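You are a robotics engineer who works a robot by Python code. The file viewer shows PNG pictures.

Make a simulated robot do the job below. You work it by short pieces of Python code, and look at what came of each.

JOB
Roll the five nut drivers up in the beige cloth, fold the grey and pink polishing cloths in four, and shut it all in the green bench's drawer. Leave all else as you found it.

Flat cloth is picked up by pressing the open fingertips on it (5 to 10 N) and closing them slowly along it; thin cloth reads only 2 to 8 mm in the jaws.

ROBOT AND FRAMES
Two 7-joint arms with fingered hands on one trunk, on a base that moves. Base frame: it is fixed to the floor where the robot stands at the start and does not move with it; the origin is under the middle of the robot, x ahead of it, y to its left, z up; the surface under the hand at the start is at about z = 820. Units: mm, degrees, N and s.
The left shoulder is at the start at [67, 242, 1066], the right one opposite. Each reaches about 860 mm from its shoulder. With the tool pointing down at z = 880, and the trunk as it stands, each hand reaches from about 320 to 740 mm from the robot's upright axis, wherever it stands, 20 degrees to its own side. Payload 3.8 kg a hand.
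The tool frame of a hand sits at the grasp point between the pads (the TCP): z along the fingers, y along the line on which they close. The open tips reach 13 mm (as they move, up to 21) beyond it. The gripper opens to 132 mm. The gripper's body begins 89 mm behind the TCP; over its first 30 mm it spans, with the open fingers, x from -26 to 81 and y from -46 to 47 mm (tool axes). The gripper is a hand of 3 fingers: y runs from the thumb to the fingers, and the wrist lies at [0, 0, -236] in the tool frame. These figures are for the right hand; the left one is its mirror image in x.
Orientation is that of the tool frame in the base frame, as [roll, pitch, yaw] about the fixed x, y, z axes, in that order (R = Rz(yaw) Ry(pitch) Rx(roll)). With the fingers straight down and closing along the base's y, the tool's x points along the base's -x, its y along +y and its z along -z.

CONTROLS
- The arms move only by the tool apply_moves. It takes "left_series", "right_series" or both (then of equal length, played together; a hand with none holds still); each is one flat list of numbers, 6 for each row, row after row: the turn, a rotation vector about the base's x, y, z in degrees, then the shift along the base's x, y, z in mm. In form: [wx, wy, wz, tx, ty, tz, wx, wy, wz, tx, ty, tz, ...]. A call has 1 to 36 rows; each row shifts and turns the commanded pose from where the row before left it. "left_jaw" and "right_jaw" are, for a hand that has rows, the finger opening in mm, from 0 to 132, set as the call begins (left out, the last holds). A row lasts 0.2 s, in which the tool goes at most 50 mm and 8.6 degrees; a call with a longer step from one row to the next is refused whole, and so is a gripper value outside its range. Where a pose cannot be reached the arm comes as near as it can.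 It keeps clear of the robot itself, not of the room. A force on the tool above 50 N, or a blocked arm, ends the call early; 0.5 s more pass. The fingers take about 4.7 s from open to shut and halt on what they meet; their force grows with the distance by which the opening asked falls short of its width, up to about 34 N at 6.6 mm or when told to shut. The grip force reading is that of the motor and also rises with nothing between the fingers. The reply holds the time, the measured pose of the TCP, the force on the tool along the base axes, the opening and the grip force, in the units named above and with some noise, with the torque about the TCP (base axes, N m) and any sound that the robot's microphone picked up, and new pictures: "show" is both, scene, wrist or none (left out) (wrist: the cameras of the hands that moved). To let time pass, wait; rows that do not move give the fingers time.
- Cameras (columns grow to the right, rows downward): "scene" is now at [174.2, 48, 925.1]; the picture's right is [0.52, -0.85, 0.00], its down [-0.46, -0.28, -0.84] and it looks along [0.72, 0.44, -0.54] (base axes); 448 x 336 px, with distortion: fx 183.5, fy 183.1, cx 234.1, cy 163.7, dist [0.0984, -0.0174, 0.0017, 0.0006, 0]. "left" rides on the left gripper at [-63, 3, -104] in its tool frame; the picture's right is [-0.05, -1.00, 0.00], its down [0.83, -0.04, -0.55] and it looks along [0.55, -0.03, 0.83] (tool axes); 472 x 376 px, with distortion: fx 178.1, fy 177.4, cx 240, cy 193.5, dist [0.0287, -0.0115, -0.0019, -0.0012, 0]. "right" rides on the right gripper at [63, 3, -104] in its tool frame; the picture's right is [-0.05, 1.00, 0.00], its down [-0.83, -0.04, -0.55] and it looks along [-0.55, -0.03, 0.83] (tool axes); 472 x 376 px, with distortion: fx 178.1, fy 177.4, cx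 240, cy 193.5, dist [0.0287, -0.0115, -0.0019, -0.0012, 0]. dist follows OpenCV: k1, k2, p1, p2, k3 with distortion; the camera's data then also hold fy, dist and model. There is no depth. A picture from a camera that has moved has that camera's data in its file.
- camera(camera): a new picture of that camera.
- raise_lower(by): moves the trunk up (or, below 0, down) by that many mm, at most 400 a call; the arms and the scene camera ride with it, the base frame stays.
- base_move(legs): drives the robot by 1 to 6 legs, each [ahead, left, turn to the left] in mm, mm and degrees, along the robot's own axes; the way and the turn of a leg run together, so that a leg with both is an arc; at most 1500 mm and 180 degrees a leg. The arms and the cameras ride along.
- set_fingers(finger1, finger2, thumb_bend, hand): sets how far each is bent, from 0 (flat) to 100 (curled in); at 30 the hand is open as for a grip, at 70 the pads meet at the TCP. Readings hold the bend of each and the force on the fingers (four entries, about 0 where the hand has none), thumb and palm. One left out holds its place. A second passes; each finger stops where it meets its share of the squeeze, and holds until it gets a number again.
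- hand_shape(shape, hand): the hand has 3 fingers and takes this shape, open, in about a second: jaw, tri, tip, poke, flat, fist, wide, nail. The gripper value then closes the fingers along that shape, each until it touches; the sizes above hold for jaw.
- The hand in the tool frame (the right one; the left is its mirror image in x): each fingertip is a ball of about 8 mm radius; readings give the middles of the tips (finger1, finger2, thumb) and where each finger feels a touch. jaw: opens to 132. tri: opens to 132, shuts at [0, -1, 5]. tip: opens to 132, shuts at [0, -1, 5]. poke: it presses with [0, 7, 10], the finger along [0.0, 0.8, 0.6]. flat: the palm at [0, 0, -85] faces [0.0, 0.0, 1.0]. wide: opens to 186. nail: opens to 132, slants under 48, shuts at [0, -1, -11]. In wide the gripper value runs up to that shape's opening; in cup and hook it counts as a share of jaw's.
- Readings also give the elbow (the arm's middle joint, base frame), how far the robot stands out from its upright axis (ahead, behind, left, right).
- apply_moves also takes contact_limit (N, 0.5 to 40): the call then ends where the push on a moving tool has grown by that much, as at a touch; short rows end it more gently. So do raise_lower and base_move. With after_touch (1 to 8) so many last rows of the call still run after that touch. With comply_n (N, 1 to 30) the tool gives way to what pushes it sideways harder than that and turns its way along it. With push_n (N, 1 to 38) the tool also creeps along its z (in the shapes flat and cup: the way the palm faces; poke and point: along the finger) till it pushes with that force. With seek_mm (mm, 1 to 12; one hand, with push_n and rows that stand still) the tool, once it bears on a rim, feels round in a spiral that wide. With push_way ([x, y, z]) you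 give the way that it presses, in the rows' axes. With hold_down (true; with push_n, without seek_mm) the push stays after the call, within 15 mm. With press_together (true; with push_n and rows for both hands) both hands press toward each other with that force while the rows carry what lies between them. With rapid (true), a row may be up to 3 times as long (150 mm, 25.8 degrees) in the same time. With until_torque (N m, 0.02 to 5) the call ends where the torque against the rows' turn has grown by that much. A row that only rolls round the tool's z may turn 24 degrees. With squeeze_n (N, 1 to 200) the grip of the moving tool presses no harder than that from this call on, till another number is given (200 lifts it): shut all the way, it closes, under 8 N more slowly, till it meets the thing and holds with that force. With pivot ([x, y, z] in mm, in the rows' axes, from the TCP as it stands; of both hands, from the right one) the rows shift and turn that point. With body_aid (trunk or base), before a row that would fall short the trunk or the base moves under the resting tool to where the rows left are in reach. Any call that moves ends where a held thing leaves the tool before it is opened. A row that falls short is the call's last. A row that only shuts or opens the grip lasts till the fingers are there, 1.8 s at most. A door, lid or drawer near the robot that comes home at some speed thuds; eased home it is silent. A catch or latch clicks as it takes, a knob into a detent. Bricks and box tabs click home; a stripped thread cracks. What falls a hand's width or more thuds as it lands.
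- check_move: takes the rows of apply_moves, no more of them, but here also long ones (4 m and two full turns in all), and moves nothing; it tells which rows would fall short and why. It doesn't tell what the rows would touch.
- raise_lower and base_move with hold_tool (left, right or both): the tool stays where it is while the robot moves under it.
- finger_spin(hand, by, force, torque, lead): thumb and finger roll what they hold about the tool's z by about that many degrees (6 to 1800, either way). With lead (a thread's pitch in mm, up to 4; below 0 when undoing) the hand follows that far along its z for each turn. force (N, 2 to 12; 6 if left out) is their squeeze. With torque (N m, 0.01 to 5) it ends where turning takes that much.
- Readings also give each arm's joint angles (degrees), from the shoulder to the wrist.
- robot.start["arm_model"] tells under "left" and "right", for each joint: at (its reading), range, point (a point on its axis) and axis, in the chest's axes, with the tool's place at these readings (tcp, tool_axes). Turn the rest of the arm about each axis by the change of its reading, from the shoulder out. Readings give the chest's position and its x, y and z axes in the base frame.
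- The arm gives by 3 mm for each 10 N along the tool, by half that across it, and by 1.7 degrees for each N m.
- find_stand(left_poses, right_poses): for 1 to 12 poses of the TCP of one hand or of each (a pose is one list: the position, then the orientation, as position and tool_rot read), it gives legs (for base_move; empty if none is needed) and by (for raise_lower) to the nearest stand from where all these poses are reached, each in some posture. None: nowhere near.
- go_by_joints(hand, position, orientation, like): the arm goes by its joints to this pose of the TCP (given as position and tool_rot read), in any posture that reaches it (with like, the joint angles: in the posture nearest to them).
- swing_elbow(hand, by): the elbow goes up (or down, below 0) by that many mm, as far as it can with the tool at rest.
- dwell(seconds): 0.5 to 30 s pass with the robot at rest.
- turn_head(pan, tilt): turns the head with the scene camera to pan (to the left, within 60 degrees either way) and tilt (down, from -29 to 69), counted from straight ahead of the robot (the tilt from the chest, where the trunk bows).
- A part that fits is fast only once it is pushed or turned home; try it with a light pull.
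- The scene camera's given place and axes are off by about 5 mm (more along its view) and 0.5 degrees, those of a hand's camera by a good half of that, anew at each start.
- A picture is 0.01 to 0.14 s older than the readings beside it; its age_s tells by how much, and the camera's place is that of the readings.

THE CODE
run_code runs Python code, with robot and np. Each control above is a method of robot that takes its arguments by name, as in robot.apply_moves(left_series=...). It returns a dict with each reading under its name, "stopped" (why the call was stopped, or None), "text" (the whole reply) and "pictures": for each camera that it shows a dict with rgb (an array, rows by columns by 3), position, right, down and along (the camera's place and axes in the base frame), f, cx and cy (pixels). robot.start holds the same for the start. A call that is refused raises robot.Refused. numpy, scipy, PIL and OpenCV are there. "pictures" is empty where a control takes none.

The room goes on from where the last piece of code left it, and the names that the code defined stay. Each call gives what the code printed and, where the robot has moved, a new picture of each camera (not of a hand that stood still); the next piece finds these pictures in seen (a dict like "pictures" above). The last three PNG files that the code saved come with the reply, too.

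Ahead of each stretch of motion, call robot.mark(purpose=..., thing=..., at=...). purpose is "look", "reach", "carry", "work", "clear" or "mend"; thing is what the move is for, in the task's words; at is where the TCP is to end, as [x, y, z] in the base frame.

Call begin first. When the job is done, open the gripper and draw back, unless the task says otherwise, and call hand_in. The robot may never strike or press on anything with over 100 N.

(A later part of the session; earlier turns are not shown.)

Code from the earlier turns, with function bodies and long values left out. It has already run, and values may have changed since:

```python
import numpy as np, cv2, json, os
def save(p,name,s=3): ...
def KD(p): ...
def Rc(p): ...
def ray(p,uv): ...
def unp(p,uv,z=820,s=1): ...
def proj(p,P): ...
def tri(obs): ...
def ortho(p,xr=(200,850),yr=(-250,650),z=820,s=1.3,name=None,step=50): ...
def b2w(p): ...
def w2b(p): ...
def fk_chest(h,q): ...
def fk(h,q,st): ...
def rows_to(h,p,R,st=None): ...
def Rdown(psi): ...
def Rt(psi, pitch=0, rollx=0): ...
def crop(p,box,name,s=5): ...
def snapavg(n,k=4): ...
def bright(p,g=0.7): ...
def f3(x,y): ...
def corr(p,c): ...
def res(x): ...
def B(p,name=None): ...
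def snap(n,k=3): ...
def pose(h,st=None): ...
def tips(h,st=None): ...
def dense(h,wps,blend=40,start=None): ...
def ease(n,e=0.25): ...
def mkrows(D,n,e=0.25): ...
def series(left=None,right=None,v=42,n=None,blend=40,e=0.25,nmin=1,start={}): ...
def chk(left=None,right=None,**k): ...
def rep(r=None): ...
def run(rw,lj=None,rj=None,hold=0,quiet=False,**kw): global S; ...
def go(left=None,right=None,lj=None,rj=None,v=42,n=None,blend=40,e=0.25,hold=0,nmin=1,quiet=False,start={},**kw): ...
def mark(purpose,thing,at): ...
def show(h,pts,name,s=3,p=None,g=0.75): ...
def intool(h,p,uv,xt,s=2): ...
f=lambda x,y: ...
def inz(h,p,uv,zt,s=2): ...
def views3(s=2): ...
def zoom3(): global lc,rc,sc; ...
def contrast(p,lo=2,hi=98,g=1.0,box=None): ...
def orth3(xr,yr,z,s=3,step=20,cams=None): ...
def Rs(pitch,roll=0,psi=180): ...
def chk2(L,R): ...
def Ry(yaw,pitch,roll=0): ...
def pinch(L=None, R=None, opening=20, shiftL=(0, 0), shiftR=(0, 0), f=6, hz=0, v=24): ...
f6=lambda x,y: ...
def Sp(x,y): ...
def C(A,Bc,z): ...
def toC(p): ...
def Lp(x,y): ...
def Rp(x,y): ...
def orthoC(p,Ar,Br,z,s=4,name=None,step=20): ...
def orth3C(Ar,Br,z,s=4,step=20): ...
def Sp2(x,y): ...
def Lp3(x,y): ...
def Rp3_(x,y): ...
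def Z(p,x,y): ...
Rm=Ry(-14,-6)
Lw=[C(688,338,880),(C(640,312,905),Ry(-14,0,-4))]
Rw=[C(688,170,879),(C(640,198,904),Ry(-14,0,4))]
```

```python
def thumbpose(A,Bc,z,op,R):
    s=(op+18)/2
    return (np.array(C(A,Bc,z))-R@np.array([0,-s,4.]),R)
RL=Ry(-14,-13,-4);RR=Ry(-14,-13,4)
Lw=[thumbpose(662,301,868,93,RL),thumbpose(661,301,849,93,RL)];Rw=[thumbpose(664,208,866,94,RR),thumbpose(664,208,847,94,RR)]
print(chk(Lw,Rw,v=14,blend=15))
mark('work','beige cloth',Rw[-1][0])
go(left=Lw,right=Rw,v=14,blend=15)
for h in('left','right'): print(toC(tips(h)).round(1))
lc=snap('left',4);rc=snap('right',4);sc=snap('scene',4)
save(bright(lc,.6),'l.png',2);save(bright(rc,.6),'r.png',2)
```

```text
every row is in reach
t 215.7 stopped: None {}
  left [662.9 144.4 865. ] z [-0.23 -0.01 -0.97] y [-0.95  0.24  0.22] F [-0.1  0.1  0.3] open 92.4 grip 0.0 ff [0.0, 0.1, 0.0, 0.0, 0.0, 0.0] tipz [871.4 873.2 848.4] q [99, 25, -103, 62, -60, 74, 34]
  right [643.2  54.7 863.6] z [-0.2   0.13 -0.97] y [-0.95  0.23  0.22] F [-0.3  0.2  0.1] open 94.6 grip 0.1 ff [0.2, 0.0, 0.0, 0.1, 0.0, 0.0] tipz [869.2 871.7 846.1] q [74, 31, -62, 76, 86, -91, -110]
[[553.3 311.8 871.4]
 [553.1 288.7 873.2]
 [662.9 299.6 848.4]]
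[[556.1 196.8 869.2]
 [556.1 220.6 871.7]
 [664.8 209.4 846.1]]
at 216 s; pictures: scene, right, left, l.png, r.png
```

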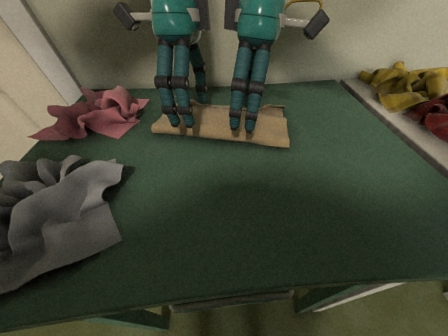

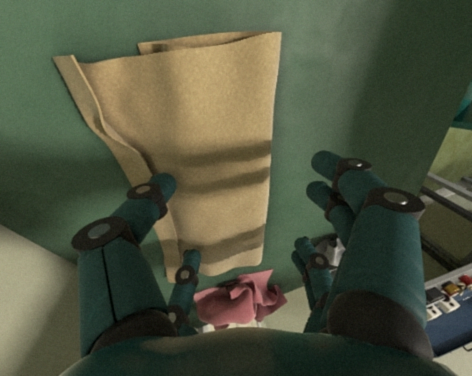

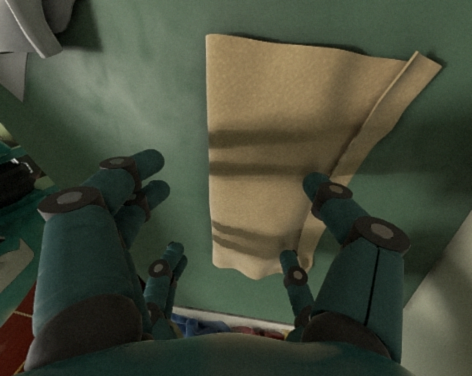

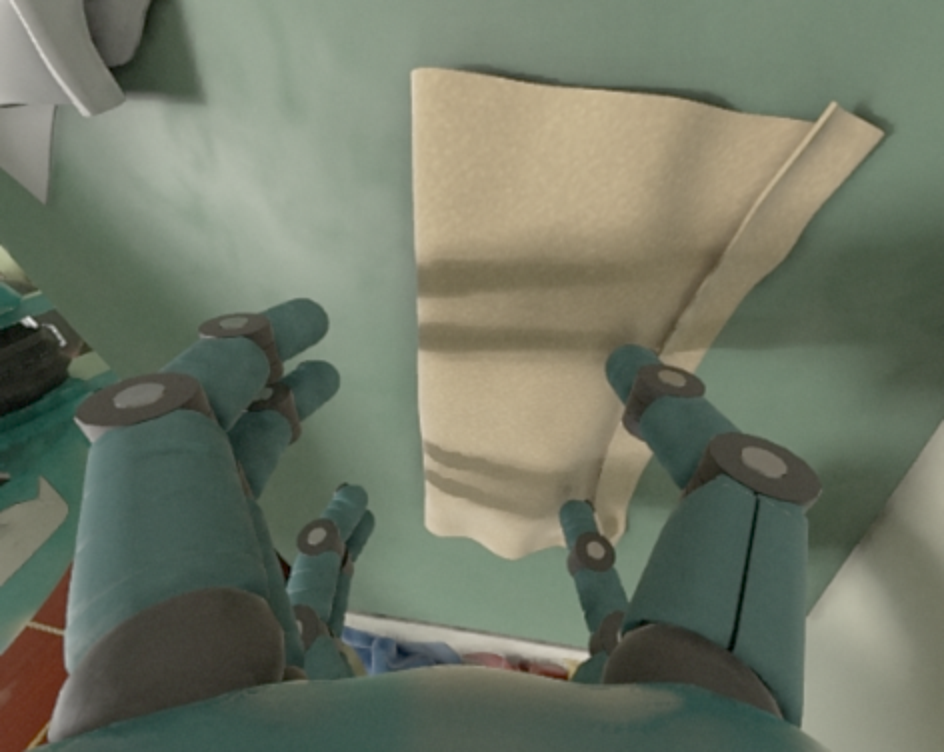

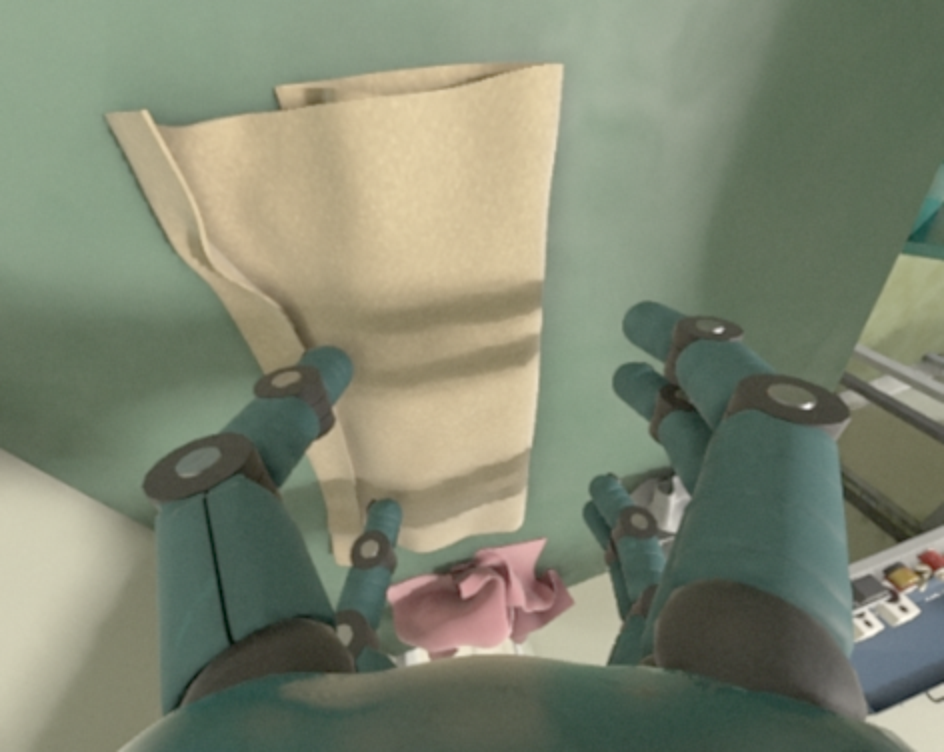

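```python
Lw=[thumbpose(667,301,837,93,RL),thumbpose(679,301,831,93,RL)];Rw=[thumbpose(670,208,835.5,94,RR),thumbpose(682,208,829.5,94,RR)]
go(left=Lw,right=Rw,v=7,blend=8)
for h in('left','right'): print(toC(tips(h)).round(1))
lc=snap('left',4);rc=snap('right',4);sc=snap('scene',4)
save(bright(lc,.6),'l.png',2);save(bright(rc,.6),'r.png',2)
```

```text
t 217.2 stopped: None {}
  left [679.5 141.2 847.2] z [-0.24 -0.02 -0.97] y [-0.94  0.24  0.23] F [0.  0.  0.5] open 92.6 grip 0.1 ff [0.0, 0.0, 0.0, 0.1, 0.1, 0.0] tipz [854.1 856.  831.1] q [96, 20, -102, 51, -60, 76, 29]
  right [660.1  49.8 845.8] z [-0.2   0.12 -0.97] y [-0.95  0.24  0.22] F [-0.2  0.2  0.1] open 94.8 grip 0.0 ff [0.1, 0.1, 0.0, 0.0, 0.0, 0.1] tipz [851.4 853.8 828.3] q [74, 29, -62, 69, 85, -90, -114]
[[570.2 312.8 854.1]
 [570.  289.7 856. ]
 [678.5 300.3 831.1]]
[[573.7 196.2 851.4]
 [573.7 220.  853.8]
 [682.4 208.7 828.3]]
at 217 s; pictures: scene, right, left, l.png, r.png
```

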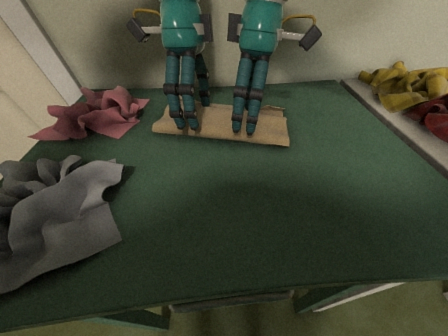

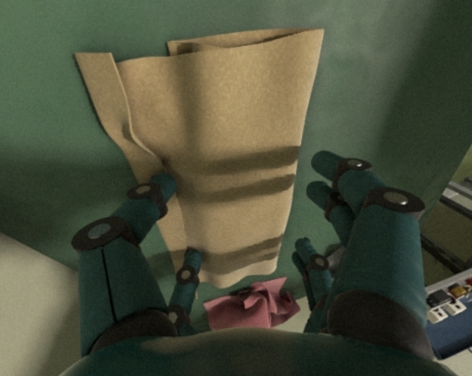

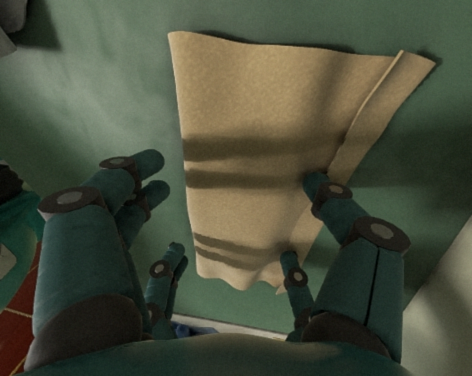

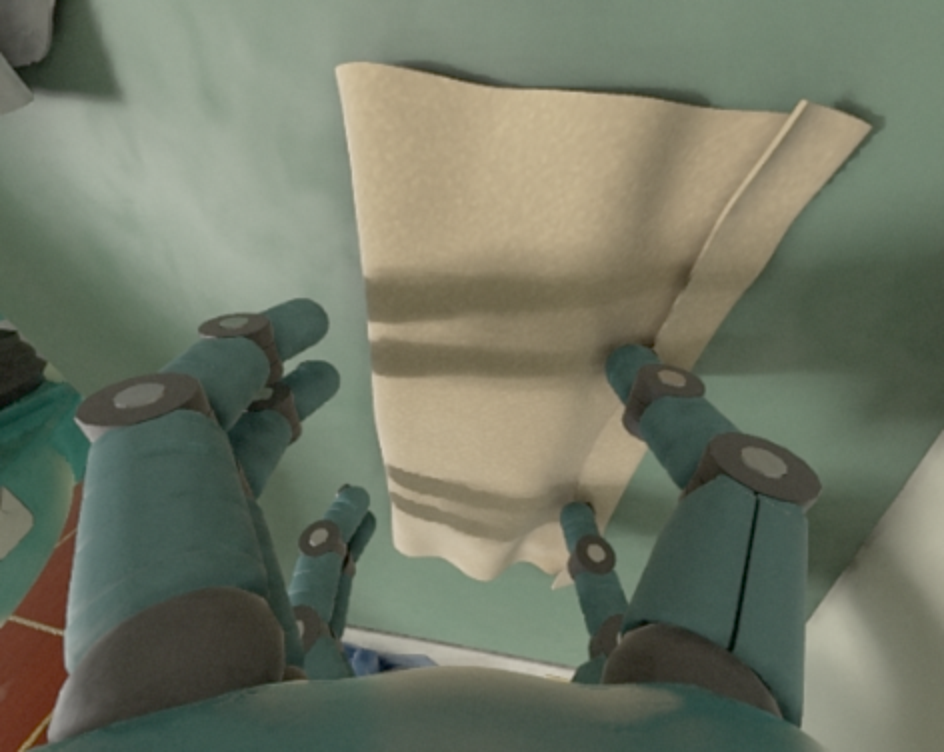

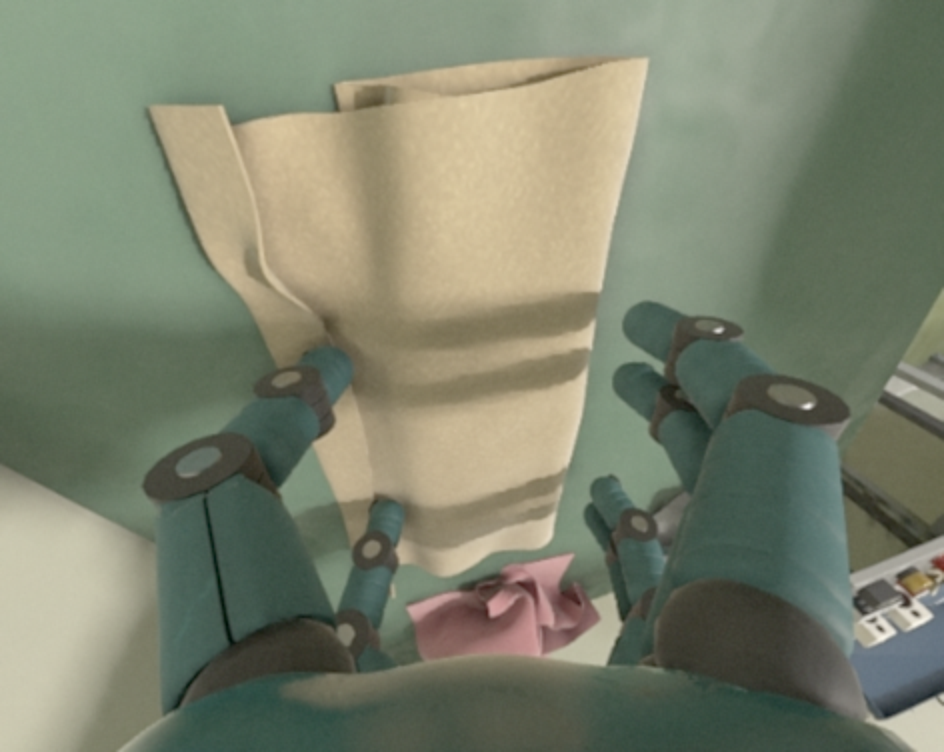

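```python
RL2=Ry(-14,-9,-4);RR2=Ry(-14,-9,4)
Lw=[thumbpose(708,301,830.5,132,RL2)];Rw=[thumbpose(711,208,829,132,RR2)]
print([toC(w[0]) for w in Lw+Rw],toC(pose('left')[0]),toC(pose('right')[0]))
go(left=Lw,right=Rw,lj=132,rj=132,n=7,e=0.05)
for h in('left','right'): print(toC(tips(h)).round(1))
lc=snap('left',4);rc=snap('right',4);sc=snap('scene',4)
save(bright(lc,.6),'l.png',2);save(bright(rc,.6),'r.png',2)
```

```text
[array([634.55, 301.28, 846.17]), array([637.55, 207.72, 844.67])] [625.17 301.42 847.2 ] [628.41 208.05 845.8 ]
t 218.9 stopped: None {}
  left [689.3 138.2 846.8] z [-0.17 -0.03 -0.99] y [-0.96  0.23  0.16] F [-0.1  0.3  0.3] open 131.8 grip 0.1 ff [0.0, 0.0, 0.1, 0.0, 0.1, 0.0] tipz [853.1 853.  830.7] q [97, 22, -103, 54, -62, 72, 31]
  right [669.2  47.  845.2] z [-0.14  0.1  -0.98] y [-0.96  0.24  0.16] F [-0.6  0.1 -0.1] open 131.4 grip 0.1 ff [0.0, 0.1, 0.0, 0.1, 0.0, 0.1] tipz [851.3 853.3 829.6] q [74, 30, -63, 71, 82, -88, -113]
[[562.  312.1 853.1]
 [560.9 288.5 853. ]
 [709.1 301.1 830.7]]
[[563.9 195.7 851.3]
 [564.  219.6 853.3]
 [711.5 207.5 829.6]]
at 219 s; pictures: scene, right, left, l.png, r.png
```

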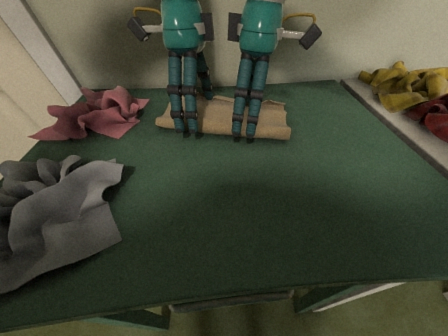

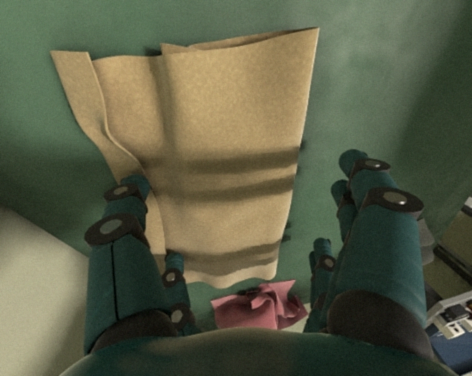

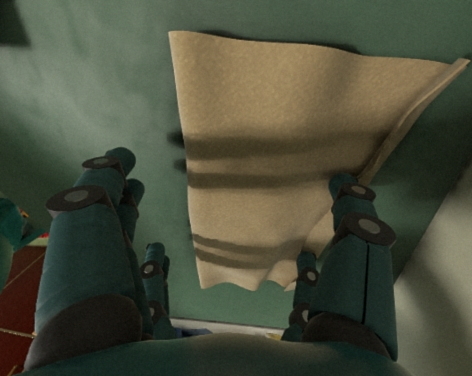

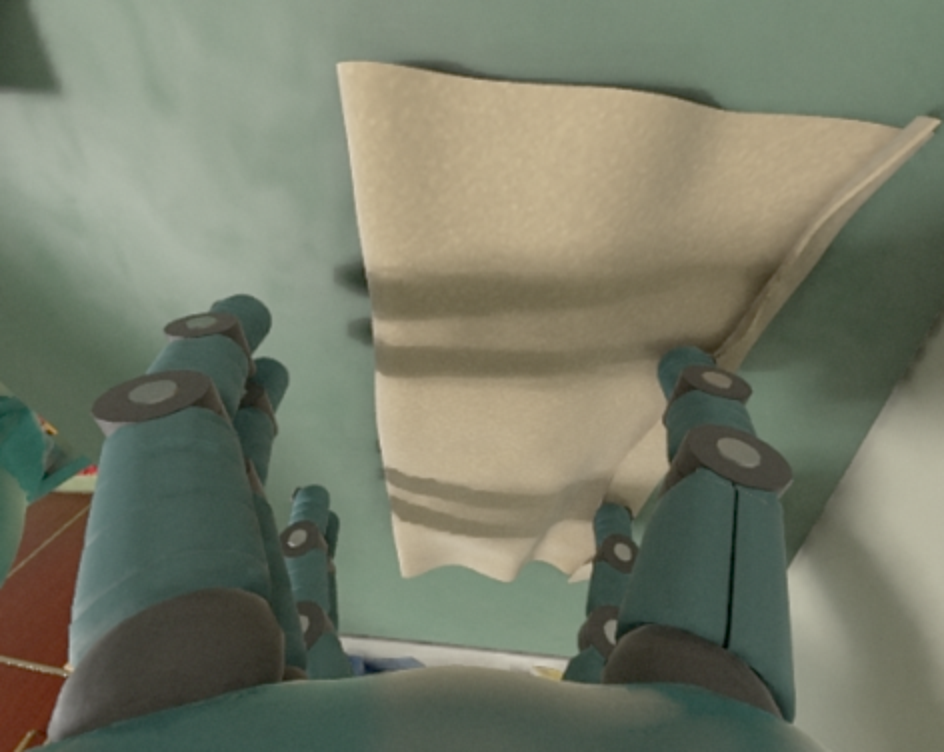

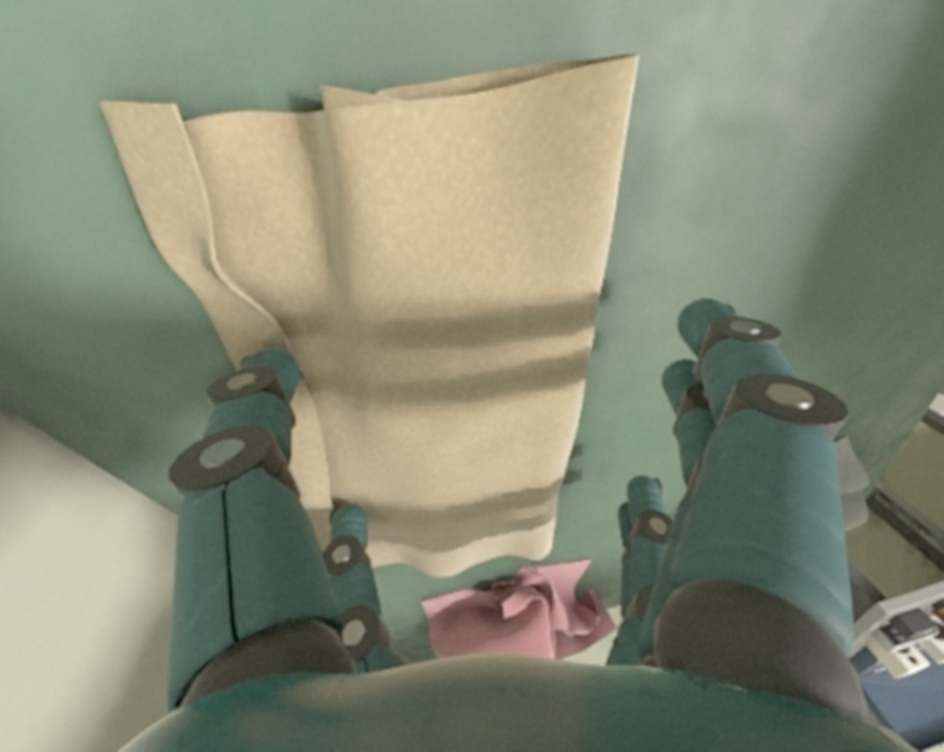

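```python
orth3C((550,770),(110,410),826,3.5)
```

```text
at 219 s; pictures: o_l.png, o_r.png, o_s.png
```

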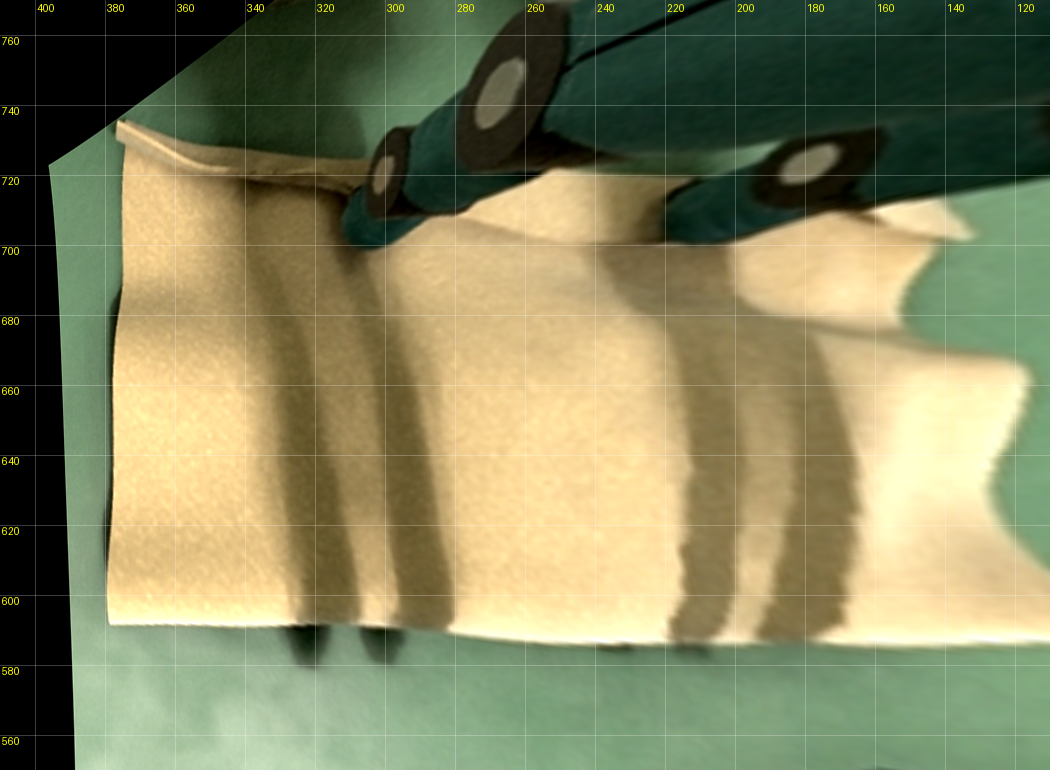

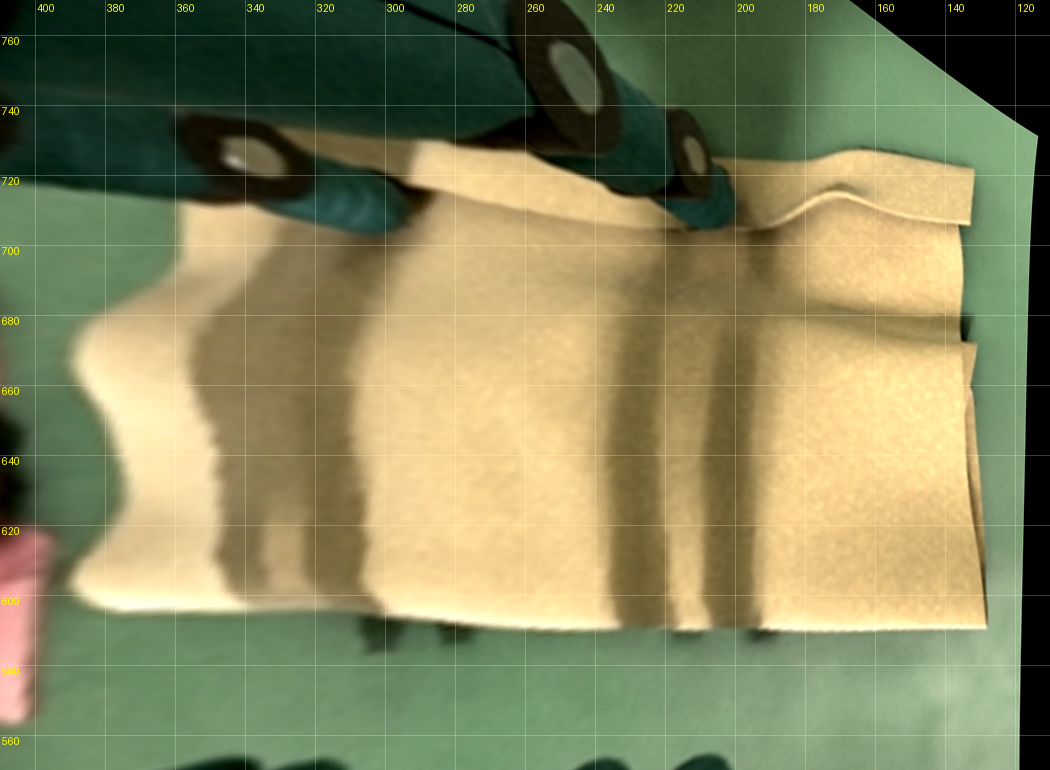

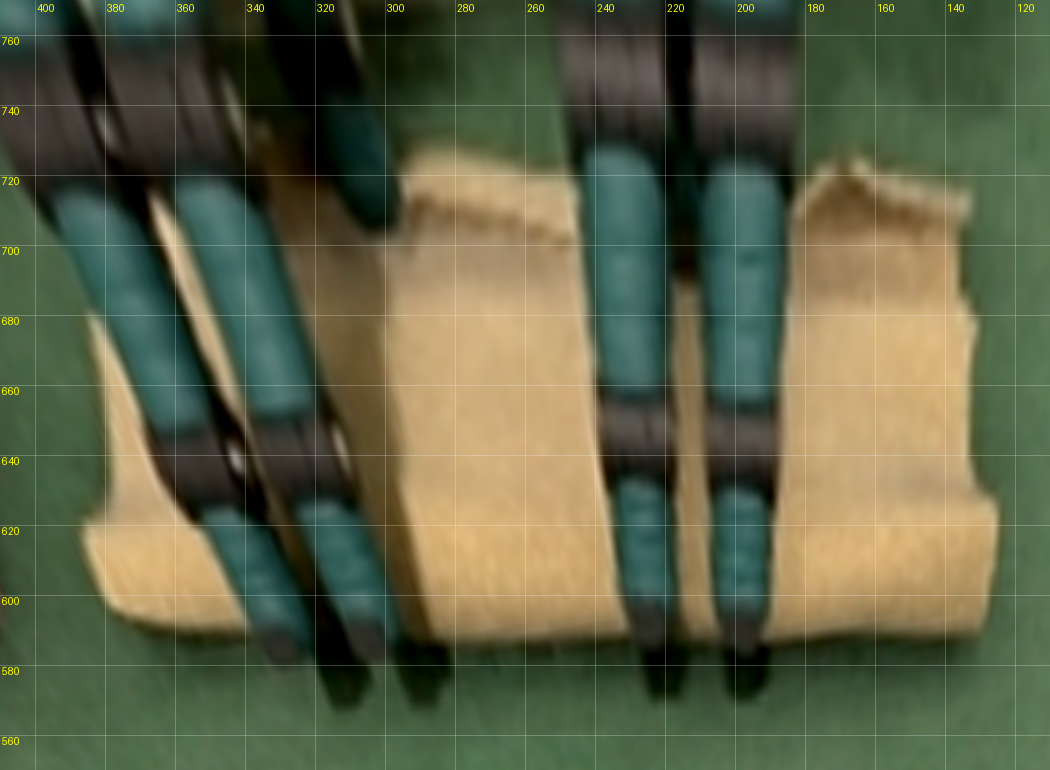

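```python
RL=Ry(-14,0,-4);RR=Ry(-14,0,4)
mark('reach','beige cloth roll',C(635,208,832))
go(left=[(C(635,301,848),Ry(-14,-4,-4))],right=[(C(637,208,846.5),Ry(-14,-4,4))],n=2,quiet=True)
go(left=[(C(633,301,843),RL),C(633,301,834.5)],right=[(C(635,208,841),RR),C(635,208,832.5)],lj=98,rj=98,n=7,blend=4)
for h in('left','right'): print(toC(tips(h)).round(1))
lc=snap('left',4);rc=snap('right',4);sc=snap('scene',4)
save(bright(lc,.6),'l.png',2);save(bright(rc,.6),'r.png',2)
```

```text
t 221.6 stopped: None {}
  left [686.6 138.7 834.4] z [-0.02 -0.07 -1.  ] y [-0.97  0.24  0.  ] F [ 0.  -0.2  0.4] open 94.9 grip 0.0 ff [0.1, 0.0, 0.0, 0.0, 0.0, 0.1] tipz [827.4 830.  831. ] q [98, 28, -106, 70, -70, 58, 41]
  right [666.7  48.2 832.8] z [ 0.02  0.07 -1.  ] y [-0.97  0.25  0.  ] F [-0.3  0.3  0. ] open 96.1 grip 0.1 ff [0.0, 0.0, 0.0, 0.0, 0.0, 0.0] tipz [827.2 828.7 828.8] q [72, 32, -66, 81, 73, -84, -105]
[[576.8 312.1 827.4]
 [575.6 288.2 830. ]
 [690.5 300.5 831. ]]
[[578.5 196.6 827.2]
 [577.7 220.1 828.7]
 [693.6 207.8 828.8]]
at 222 s; pictures: scene, right, left, l.png, r.png
```

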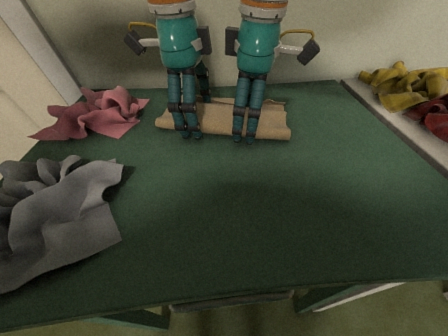

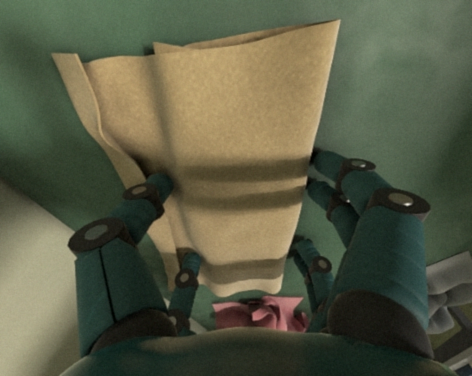

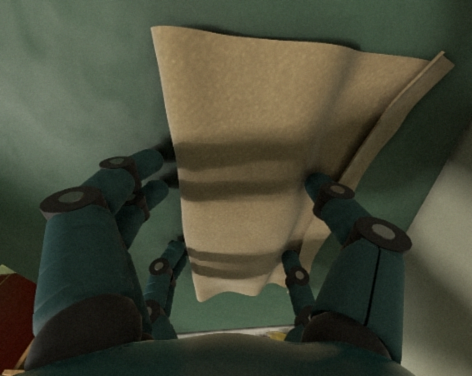

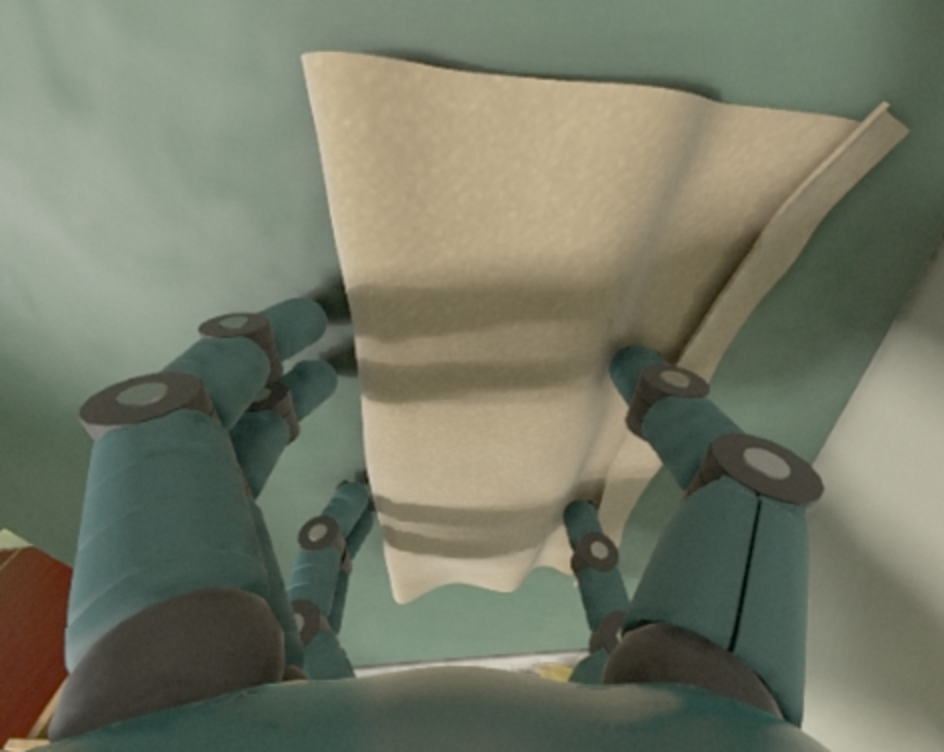

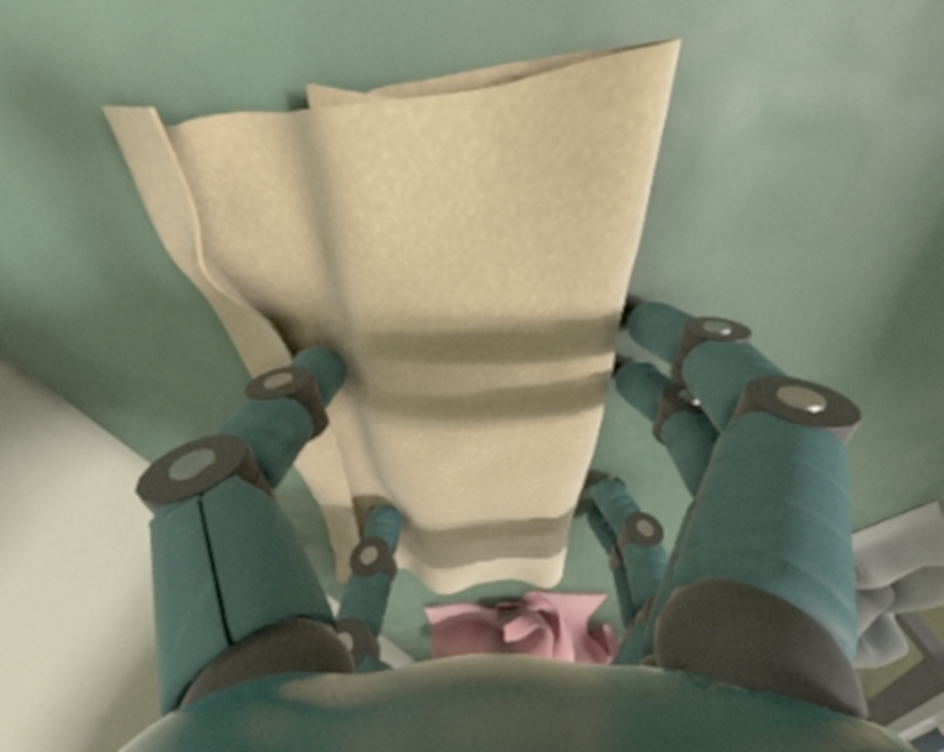

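```python
mark('work','beige cloth roll',C(635,208,832))
run({h:np.zeros((10,6)) for h in('left','right')},lj=36,rj=36,squeeze_n=12)
for h in('left','right'): print(toC(tips(h)).round(1))
lc=snap('left',4);rc=snap('right',4);sc=snap('scene',4)
save(bright(lc,.6),'l.png',2);save(bright(rc,.6),'r.png',2);crop(bright(sc,.6),(130,60,320,170),'s.png',6)
```

```text
t 225.0 stopped: None {}
  left [686.6 138.6 834.7] z [-0.02 -0.07 -1.  ] y [-0.97  0.24  0.  ] F [-0.2 -0.3  1.3] open 35.5 grip 1.0 ff [0.1, 0.0, 0.0, 0.1, 0.0, 0.0] tipz [828.5 829.6 830.5] q [98, 28, -106, 70, -70, 58, 41]
  right [666.5  48.3 833.1] z [ 0.02  0.07 -1.  ] y [-0.97  0.25  0.  ] F [-0.4  0.7  0.6] open 26.3 grip 1.0 ff [0.1, 0.0, 0.0, 0.0, 0.0, 0.1] tipz [826.7 828.9 828.9] q [72, 32, -66, 81, 73, -84, -105]
[[612.  312.3 828.5]
 [609.  288.1 829.6]
 [662.6 301.5 830.5]]
[[616.4 195.8 826.7]
 [617.7 220.8 828.9]
 [660.5 208.7 828.9]]
at 225 s; pictures: scene, right, left, l.png, r.png, s.png
```

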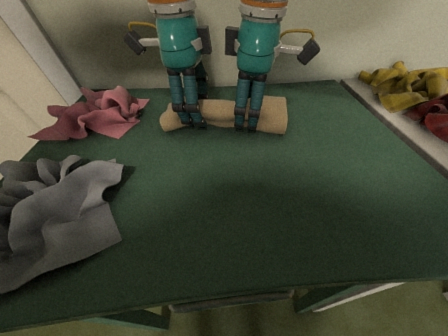

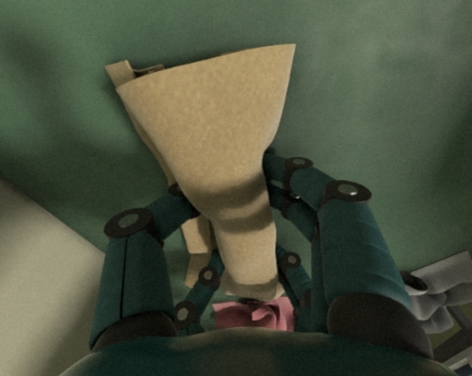

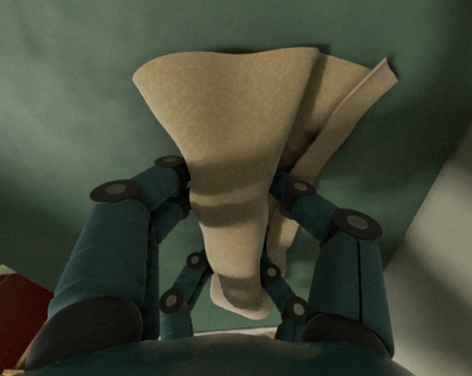

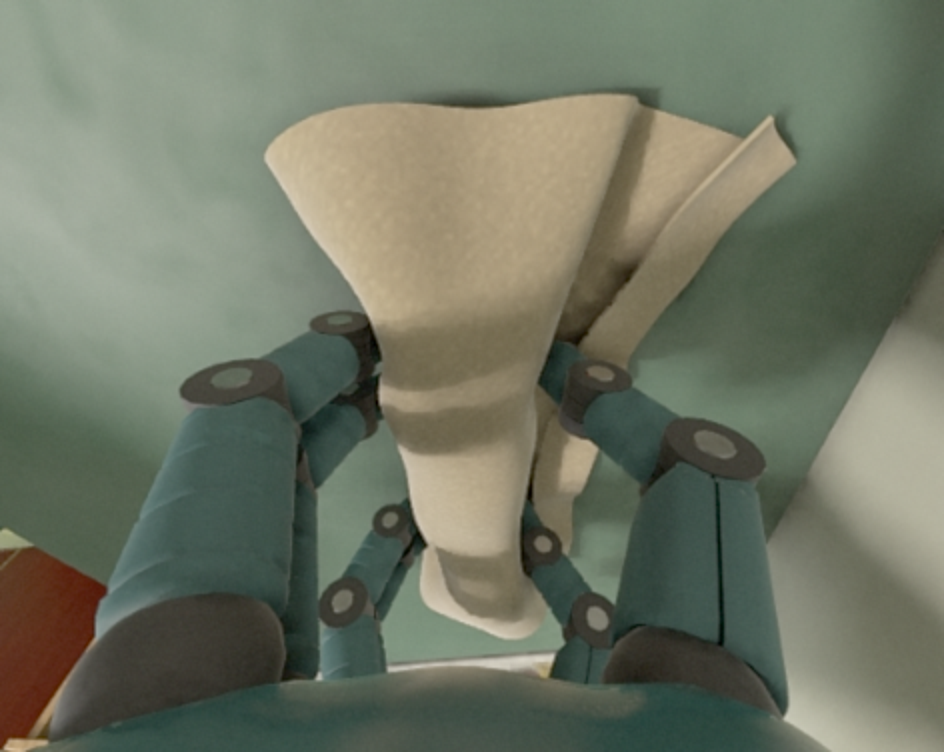

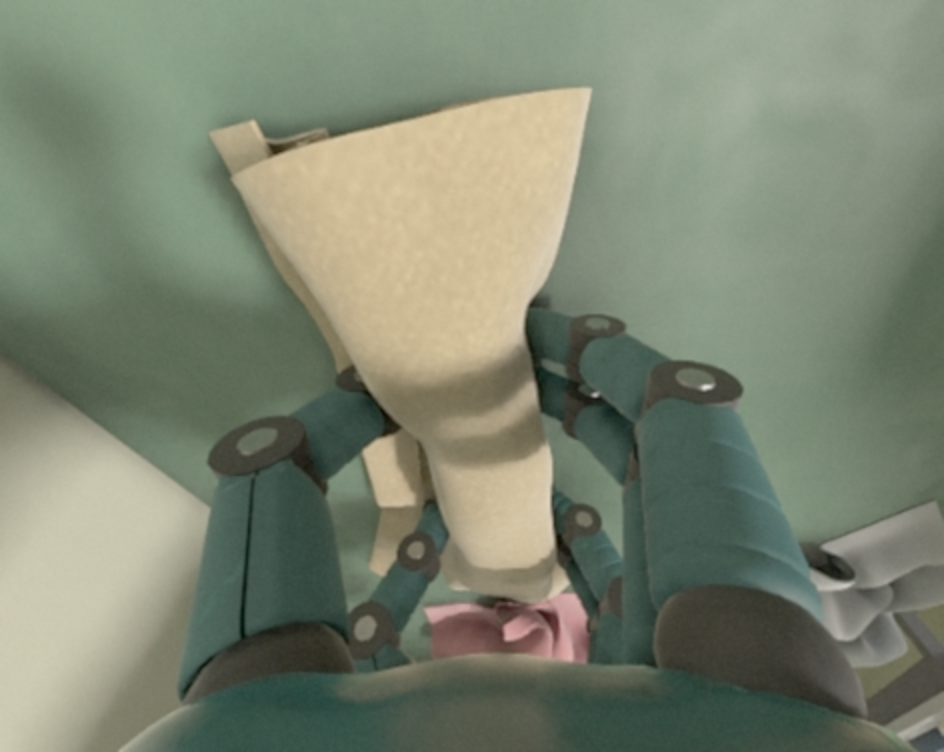

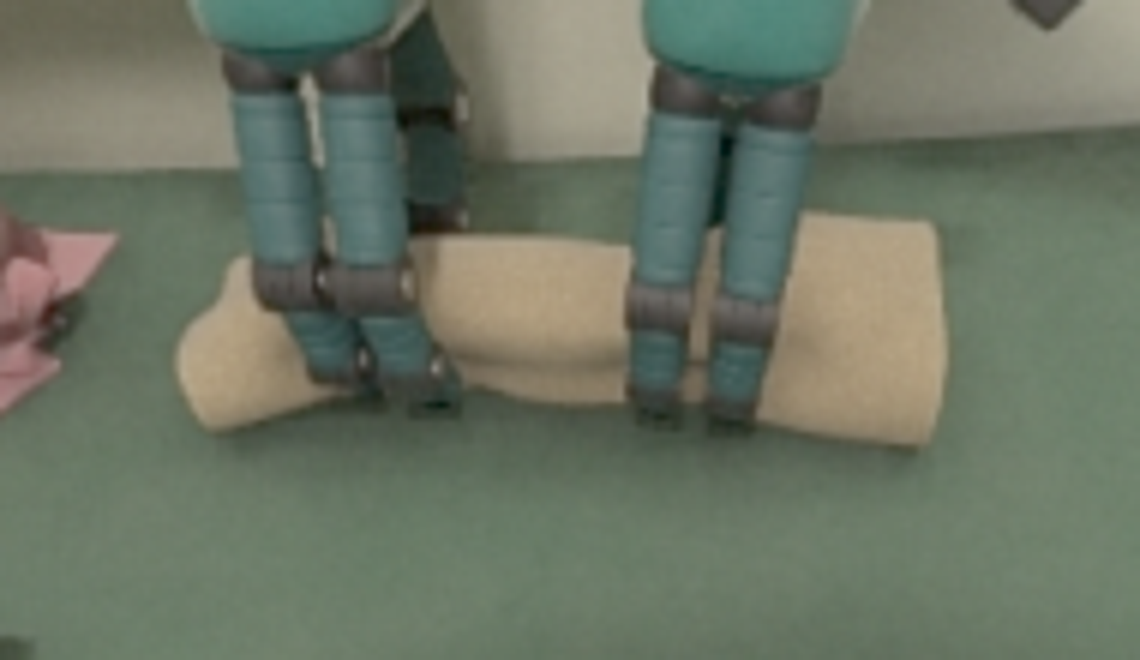

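```python
run({h:np.zeros((6,6)) for h in('left','right')},lj=6,rj=6,squeeze_n=10)
for h in('left','right'): print(toC(tips(h)).round(1))
lc=snap('left',4);rc=snap('right',4);sc=snap('scene',4)
save(bright(lc,.6),'l.png',2);save(bright(rc,.6),'r.png',2);crop(bright(sc,.6),(130,60,320,170),'s.png',6)
```

```text
t 226.6 stopped: None {}
  left [686.8 138.3 834.7] z [-0.02 -0.07 -1.  ] y [-0.97  0.24 -0.  ] F [ 0.2 -1.   0.6] open 34.3 grip 10.1 ff [0.0, 0.1, 0.0, 0.1, 0.0, 0.0] tipz [828.4 829.6 830.6] q [98, 28, -106, 70, -70, 58, 41]
  right [666.5  48.4 833. ] z [ 0.01  0.07 -1.  ] y [-0.97  0.25  0.  ] F [-0.2  1.   0.3] open 24.7 grip 10.5 ff [0.0, 0.3, 0.1, 0.1, 0.0, 0.0] tipz [826.9 829.7 830.3] q [72, 32, -66, 81, 73, -84, -105]
[[612.3 312.1 828.4]
 [609.4 287.9 829.6]
 [662.9 301.3 830.6]]
[[621.  197.3 826.9]
 [619.1 220.9 829.7]
 [656.6 208.2 830.3]]
at 227 s; pictures: scene, l.png, r.png, s.png
```

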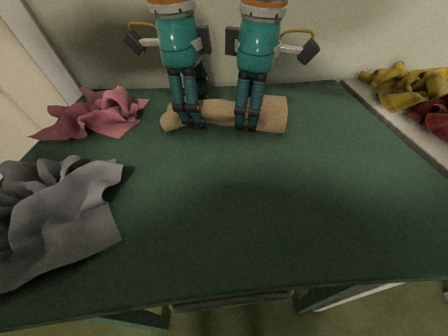

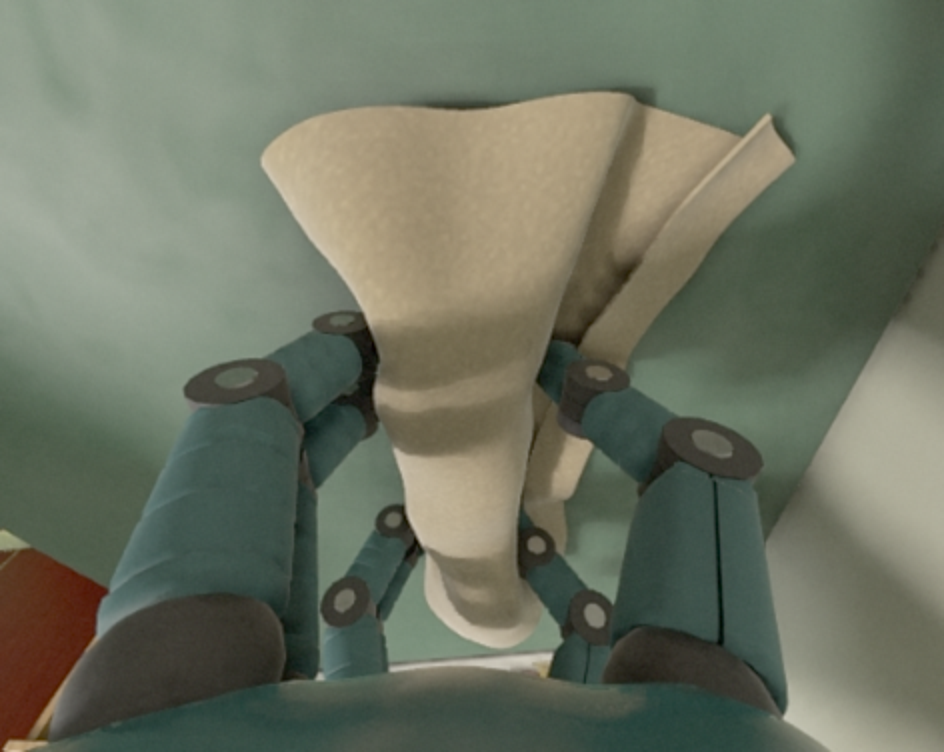

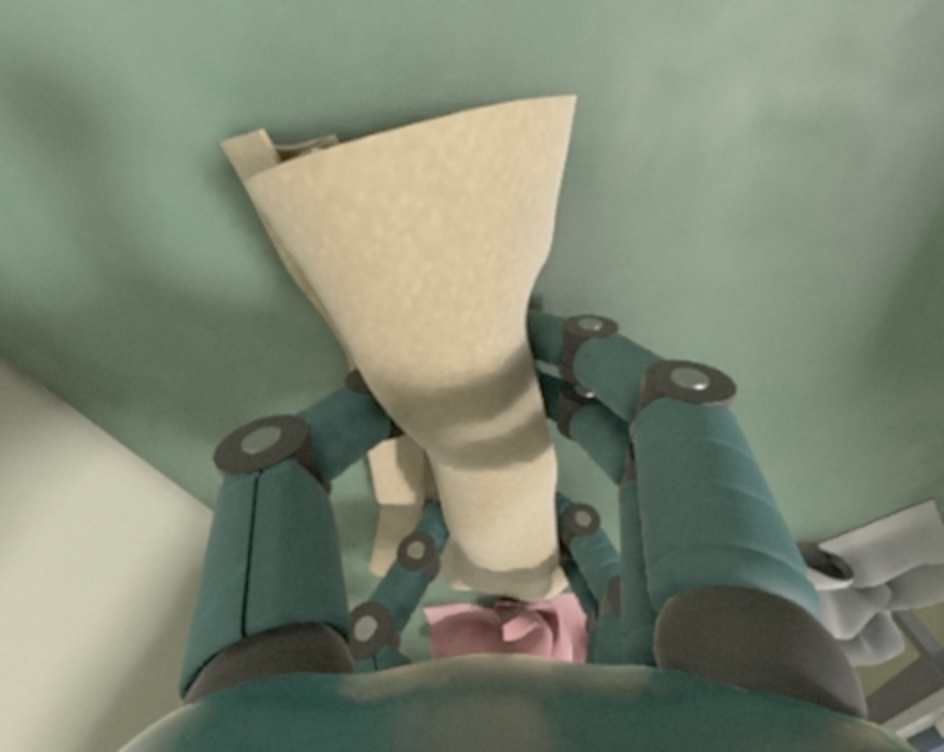

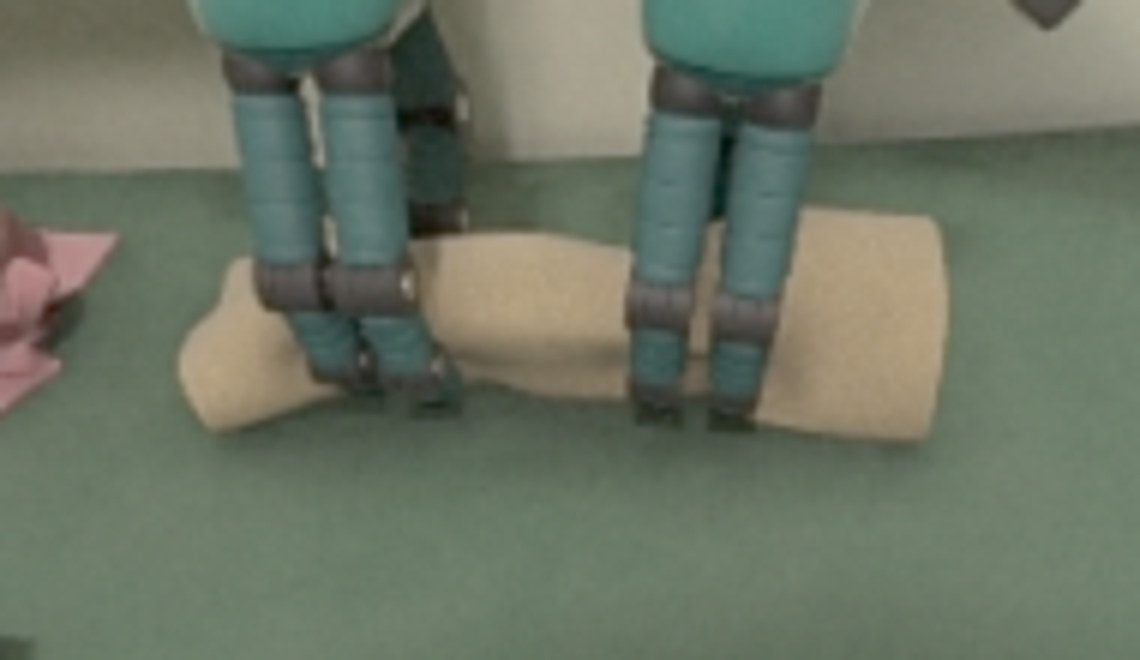

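```python
def pair(c,yaw,pitch=0,half=46.5):
    c=np.array(c,float); b=np.array([-np.sin(np.radians(yaw)),np.cos(np.radians(yaw)),0])
    return (c+half*b+[0,0,0.9],Ry(yaw,pitch,-4)),(c-half*b-[0,0,0.9],Ry(yaw,pitch,4))
c0=(pose('left')[0]+pose('right')[0])/2; print(c0,pair(c0,-14)[0][0],pose('left')[0])
for yaw in(-14,0):
  for c in([440,-72,890],[500,-72,833],[470,-60,890],[530,-60,833]):
    a,b=pair(c,yaw); print(yaw,c,chk2([a],[b]))
```

```text
[676.66  93.36 833.85] [687.91 138.48 834.75] [686.79 138.3  834.7 ]
-14 [440, -72, 890] ['right hand would fall short: row 1 (row 1: joint 4 at its end (1 is at the shoulder); short by 9.0 mm and 0.0 degrees; another posture of the arm reaches the last pose; with body_aid the robot looks for a place from which the rows are in reach)', 'left fingertips at the last pose, as now bent (base frame): [[418.0, 116.0, 885.0], [417.0, 92.0, 885.0], [470.0, 107.0, 886.0]]']
-14 [500, -72, 833] ['every row is in reach', 'left fingertips at the last pose, as now bent (base frame): [[476.0, 133.0, 828.0], [475.0, 109.0, 828.0], [527.0, 124.0, 829.0]]']
-14 [470, -60, 890] ['every row is in reach', 'left fingertips at the last pose, as now bent (base frame): [[443.0, 136.0, 885.0], [443.0, 112.0, 885.0], [495.0, 127.0, 886.0]]']
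-14 [530, -60, 833] ['every row is in reach', 'left fingertips at the last pose, as now bent (base frame): [[501.0, 153.0, 828.0], [500.0, 129.0, 828.0], [552.0, 144.0, 829.0]]']
0 [440, -72, 890] ['every row is in reach', 'left fingertips at the last pose, as now bent (base frame): [[405.0, 109.0, 885.0], [410.0, 85.0, 885.0], [457.0, 112.0, 886.0]]']
0 [500, -72, 833] ['every row is in reach', 'left fingertips at the last pose, as now bent (base frame): [[463.0, 126.0, 828.0], [468.0, 102.0, 828.0], [515.0, 129.0, 829.0]]']
0 [470, -60, 890] ['every row is in reach', 'left fingertips at the last pose, as now bent (base frame): [[430.0, 129.0, 885.0], [435.0, 105.0, 885.0], [483.0, 132.0, 886.0]]']
0 [530, -60, 833] ['every row is in reach', 'left fingertips at the last pose, as now bent (base frame): [[488.0, 146.0, 828.0], [493.0, 122.0, 828.0], [540.0, 149.0, 829.0]]']
at 227 s; pictures: scene
```

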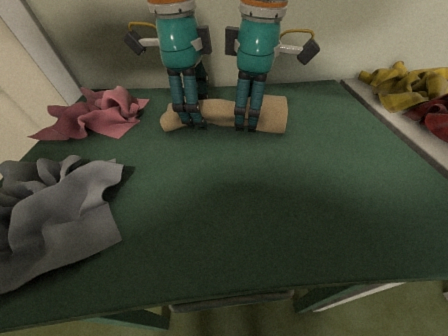

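```python
a0,b0=pair(c0+[0,0,25],-14);a1,b1=pair([640,70,903],-12)
mark('carry','beige cloth roll',pair([520,-68,833],0)[1][0])
go(left=[a0,a1],right=[b0,b1],v=12,blend=25)
lc=snap('left',4);rc=snap('right',4);sc=snap('scene',4)
save(bright(lc,.6),'l.png',2);save(bright(rc,.6),'r.png',2);crop(bright(sc,.6),(130,40,340,170),'s.png',6)
```

```text
t 229.0 stopped: None {}
  left [649.3 116.4 903.1] z [-0.02 -0.07 -1.  ] y [-0.98  0.21  0.  ] F [-0.3  0.3 -0.4] open 16.5 grip 9.9 ff [0.0, 0.1, 0.0, 0.0, 0.1, 0.0] tipz [898.2 898.6 900.9] q [107, 32, -106, 83, -68, 60, 52]
  right [629.9  23.9 901.7] z [ 0.02  0.06 -1.  ] y [-0.98  0.21 -0.01] F [ 0.1 -0.1 -1.1] open 12.3 grip 9.7 ff [0.1, 0.0, 0.0, 0.0, 0.0, 0.0] tipz [898.2 899.  899.8] q [75, 42, -63, 97, 78, -90, -100]
at 229 s; pictures: scene, right, left, l.png, r.png, s.png
```

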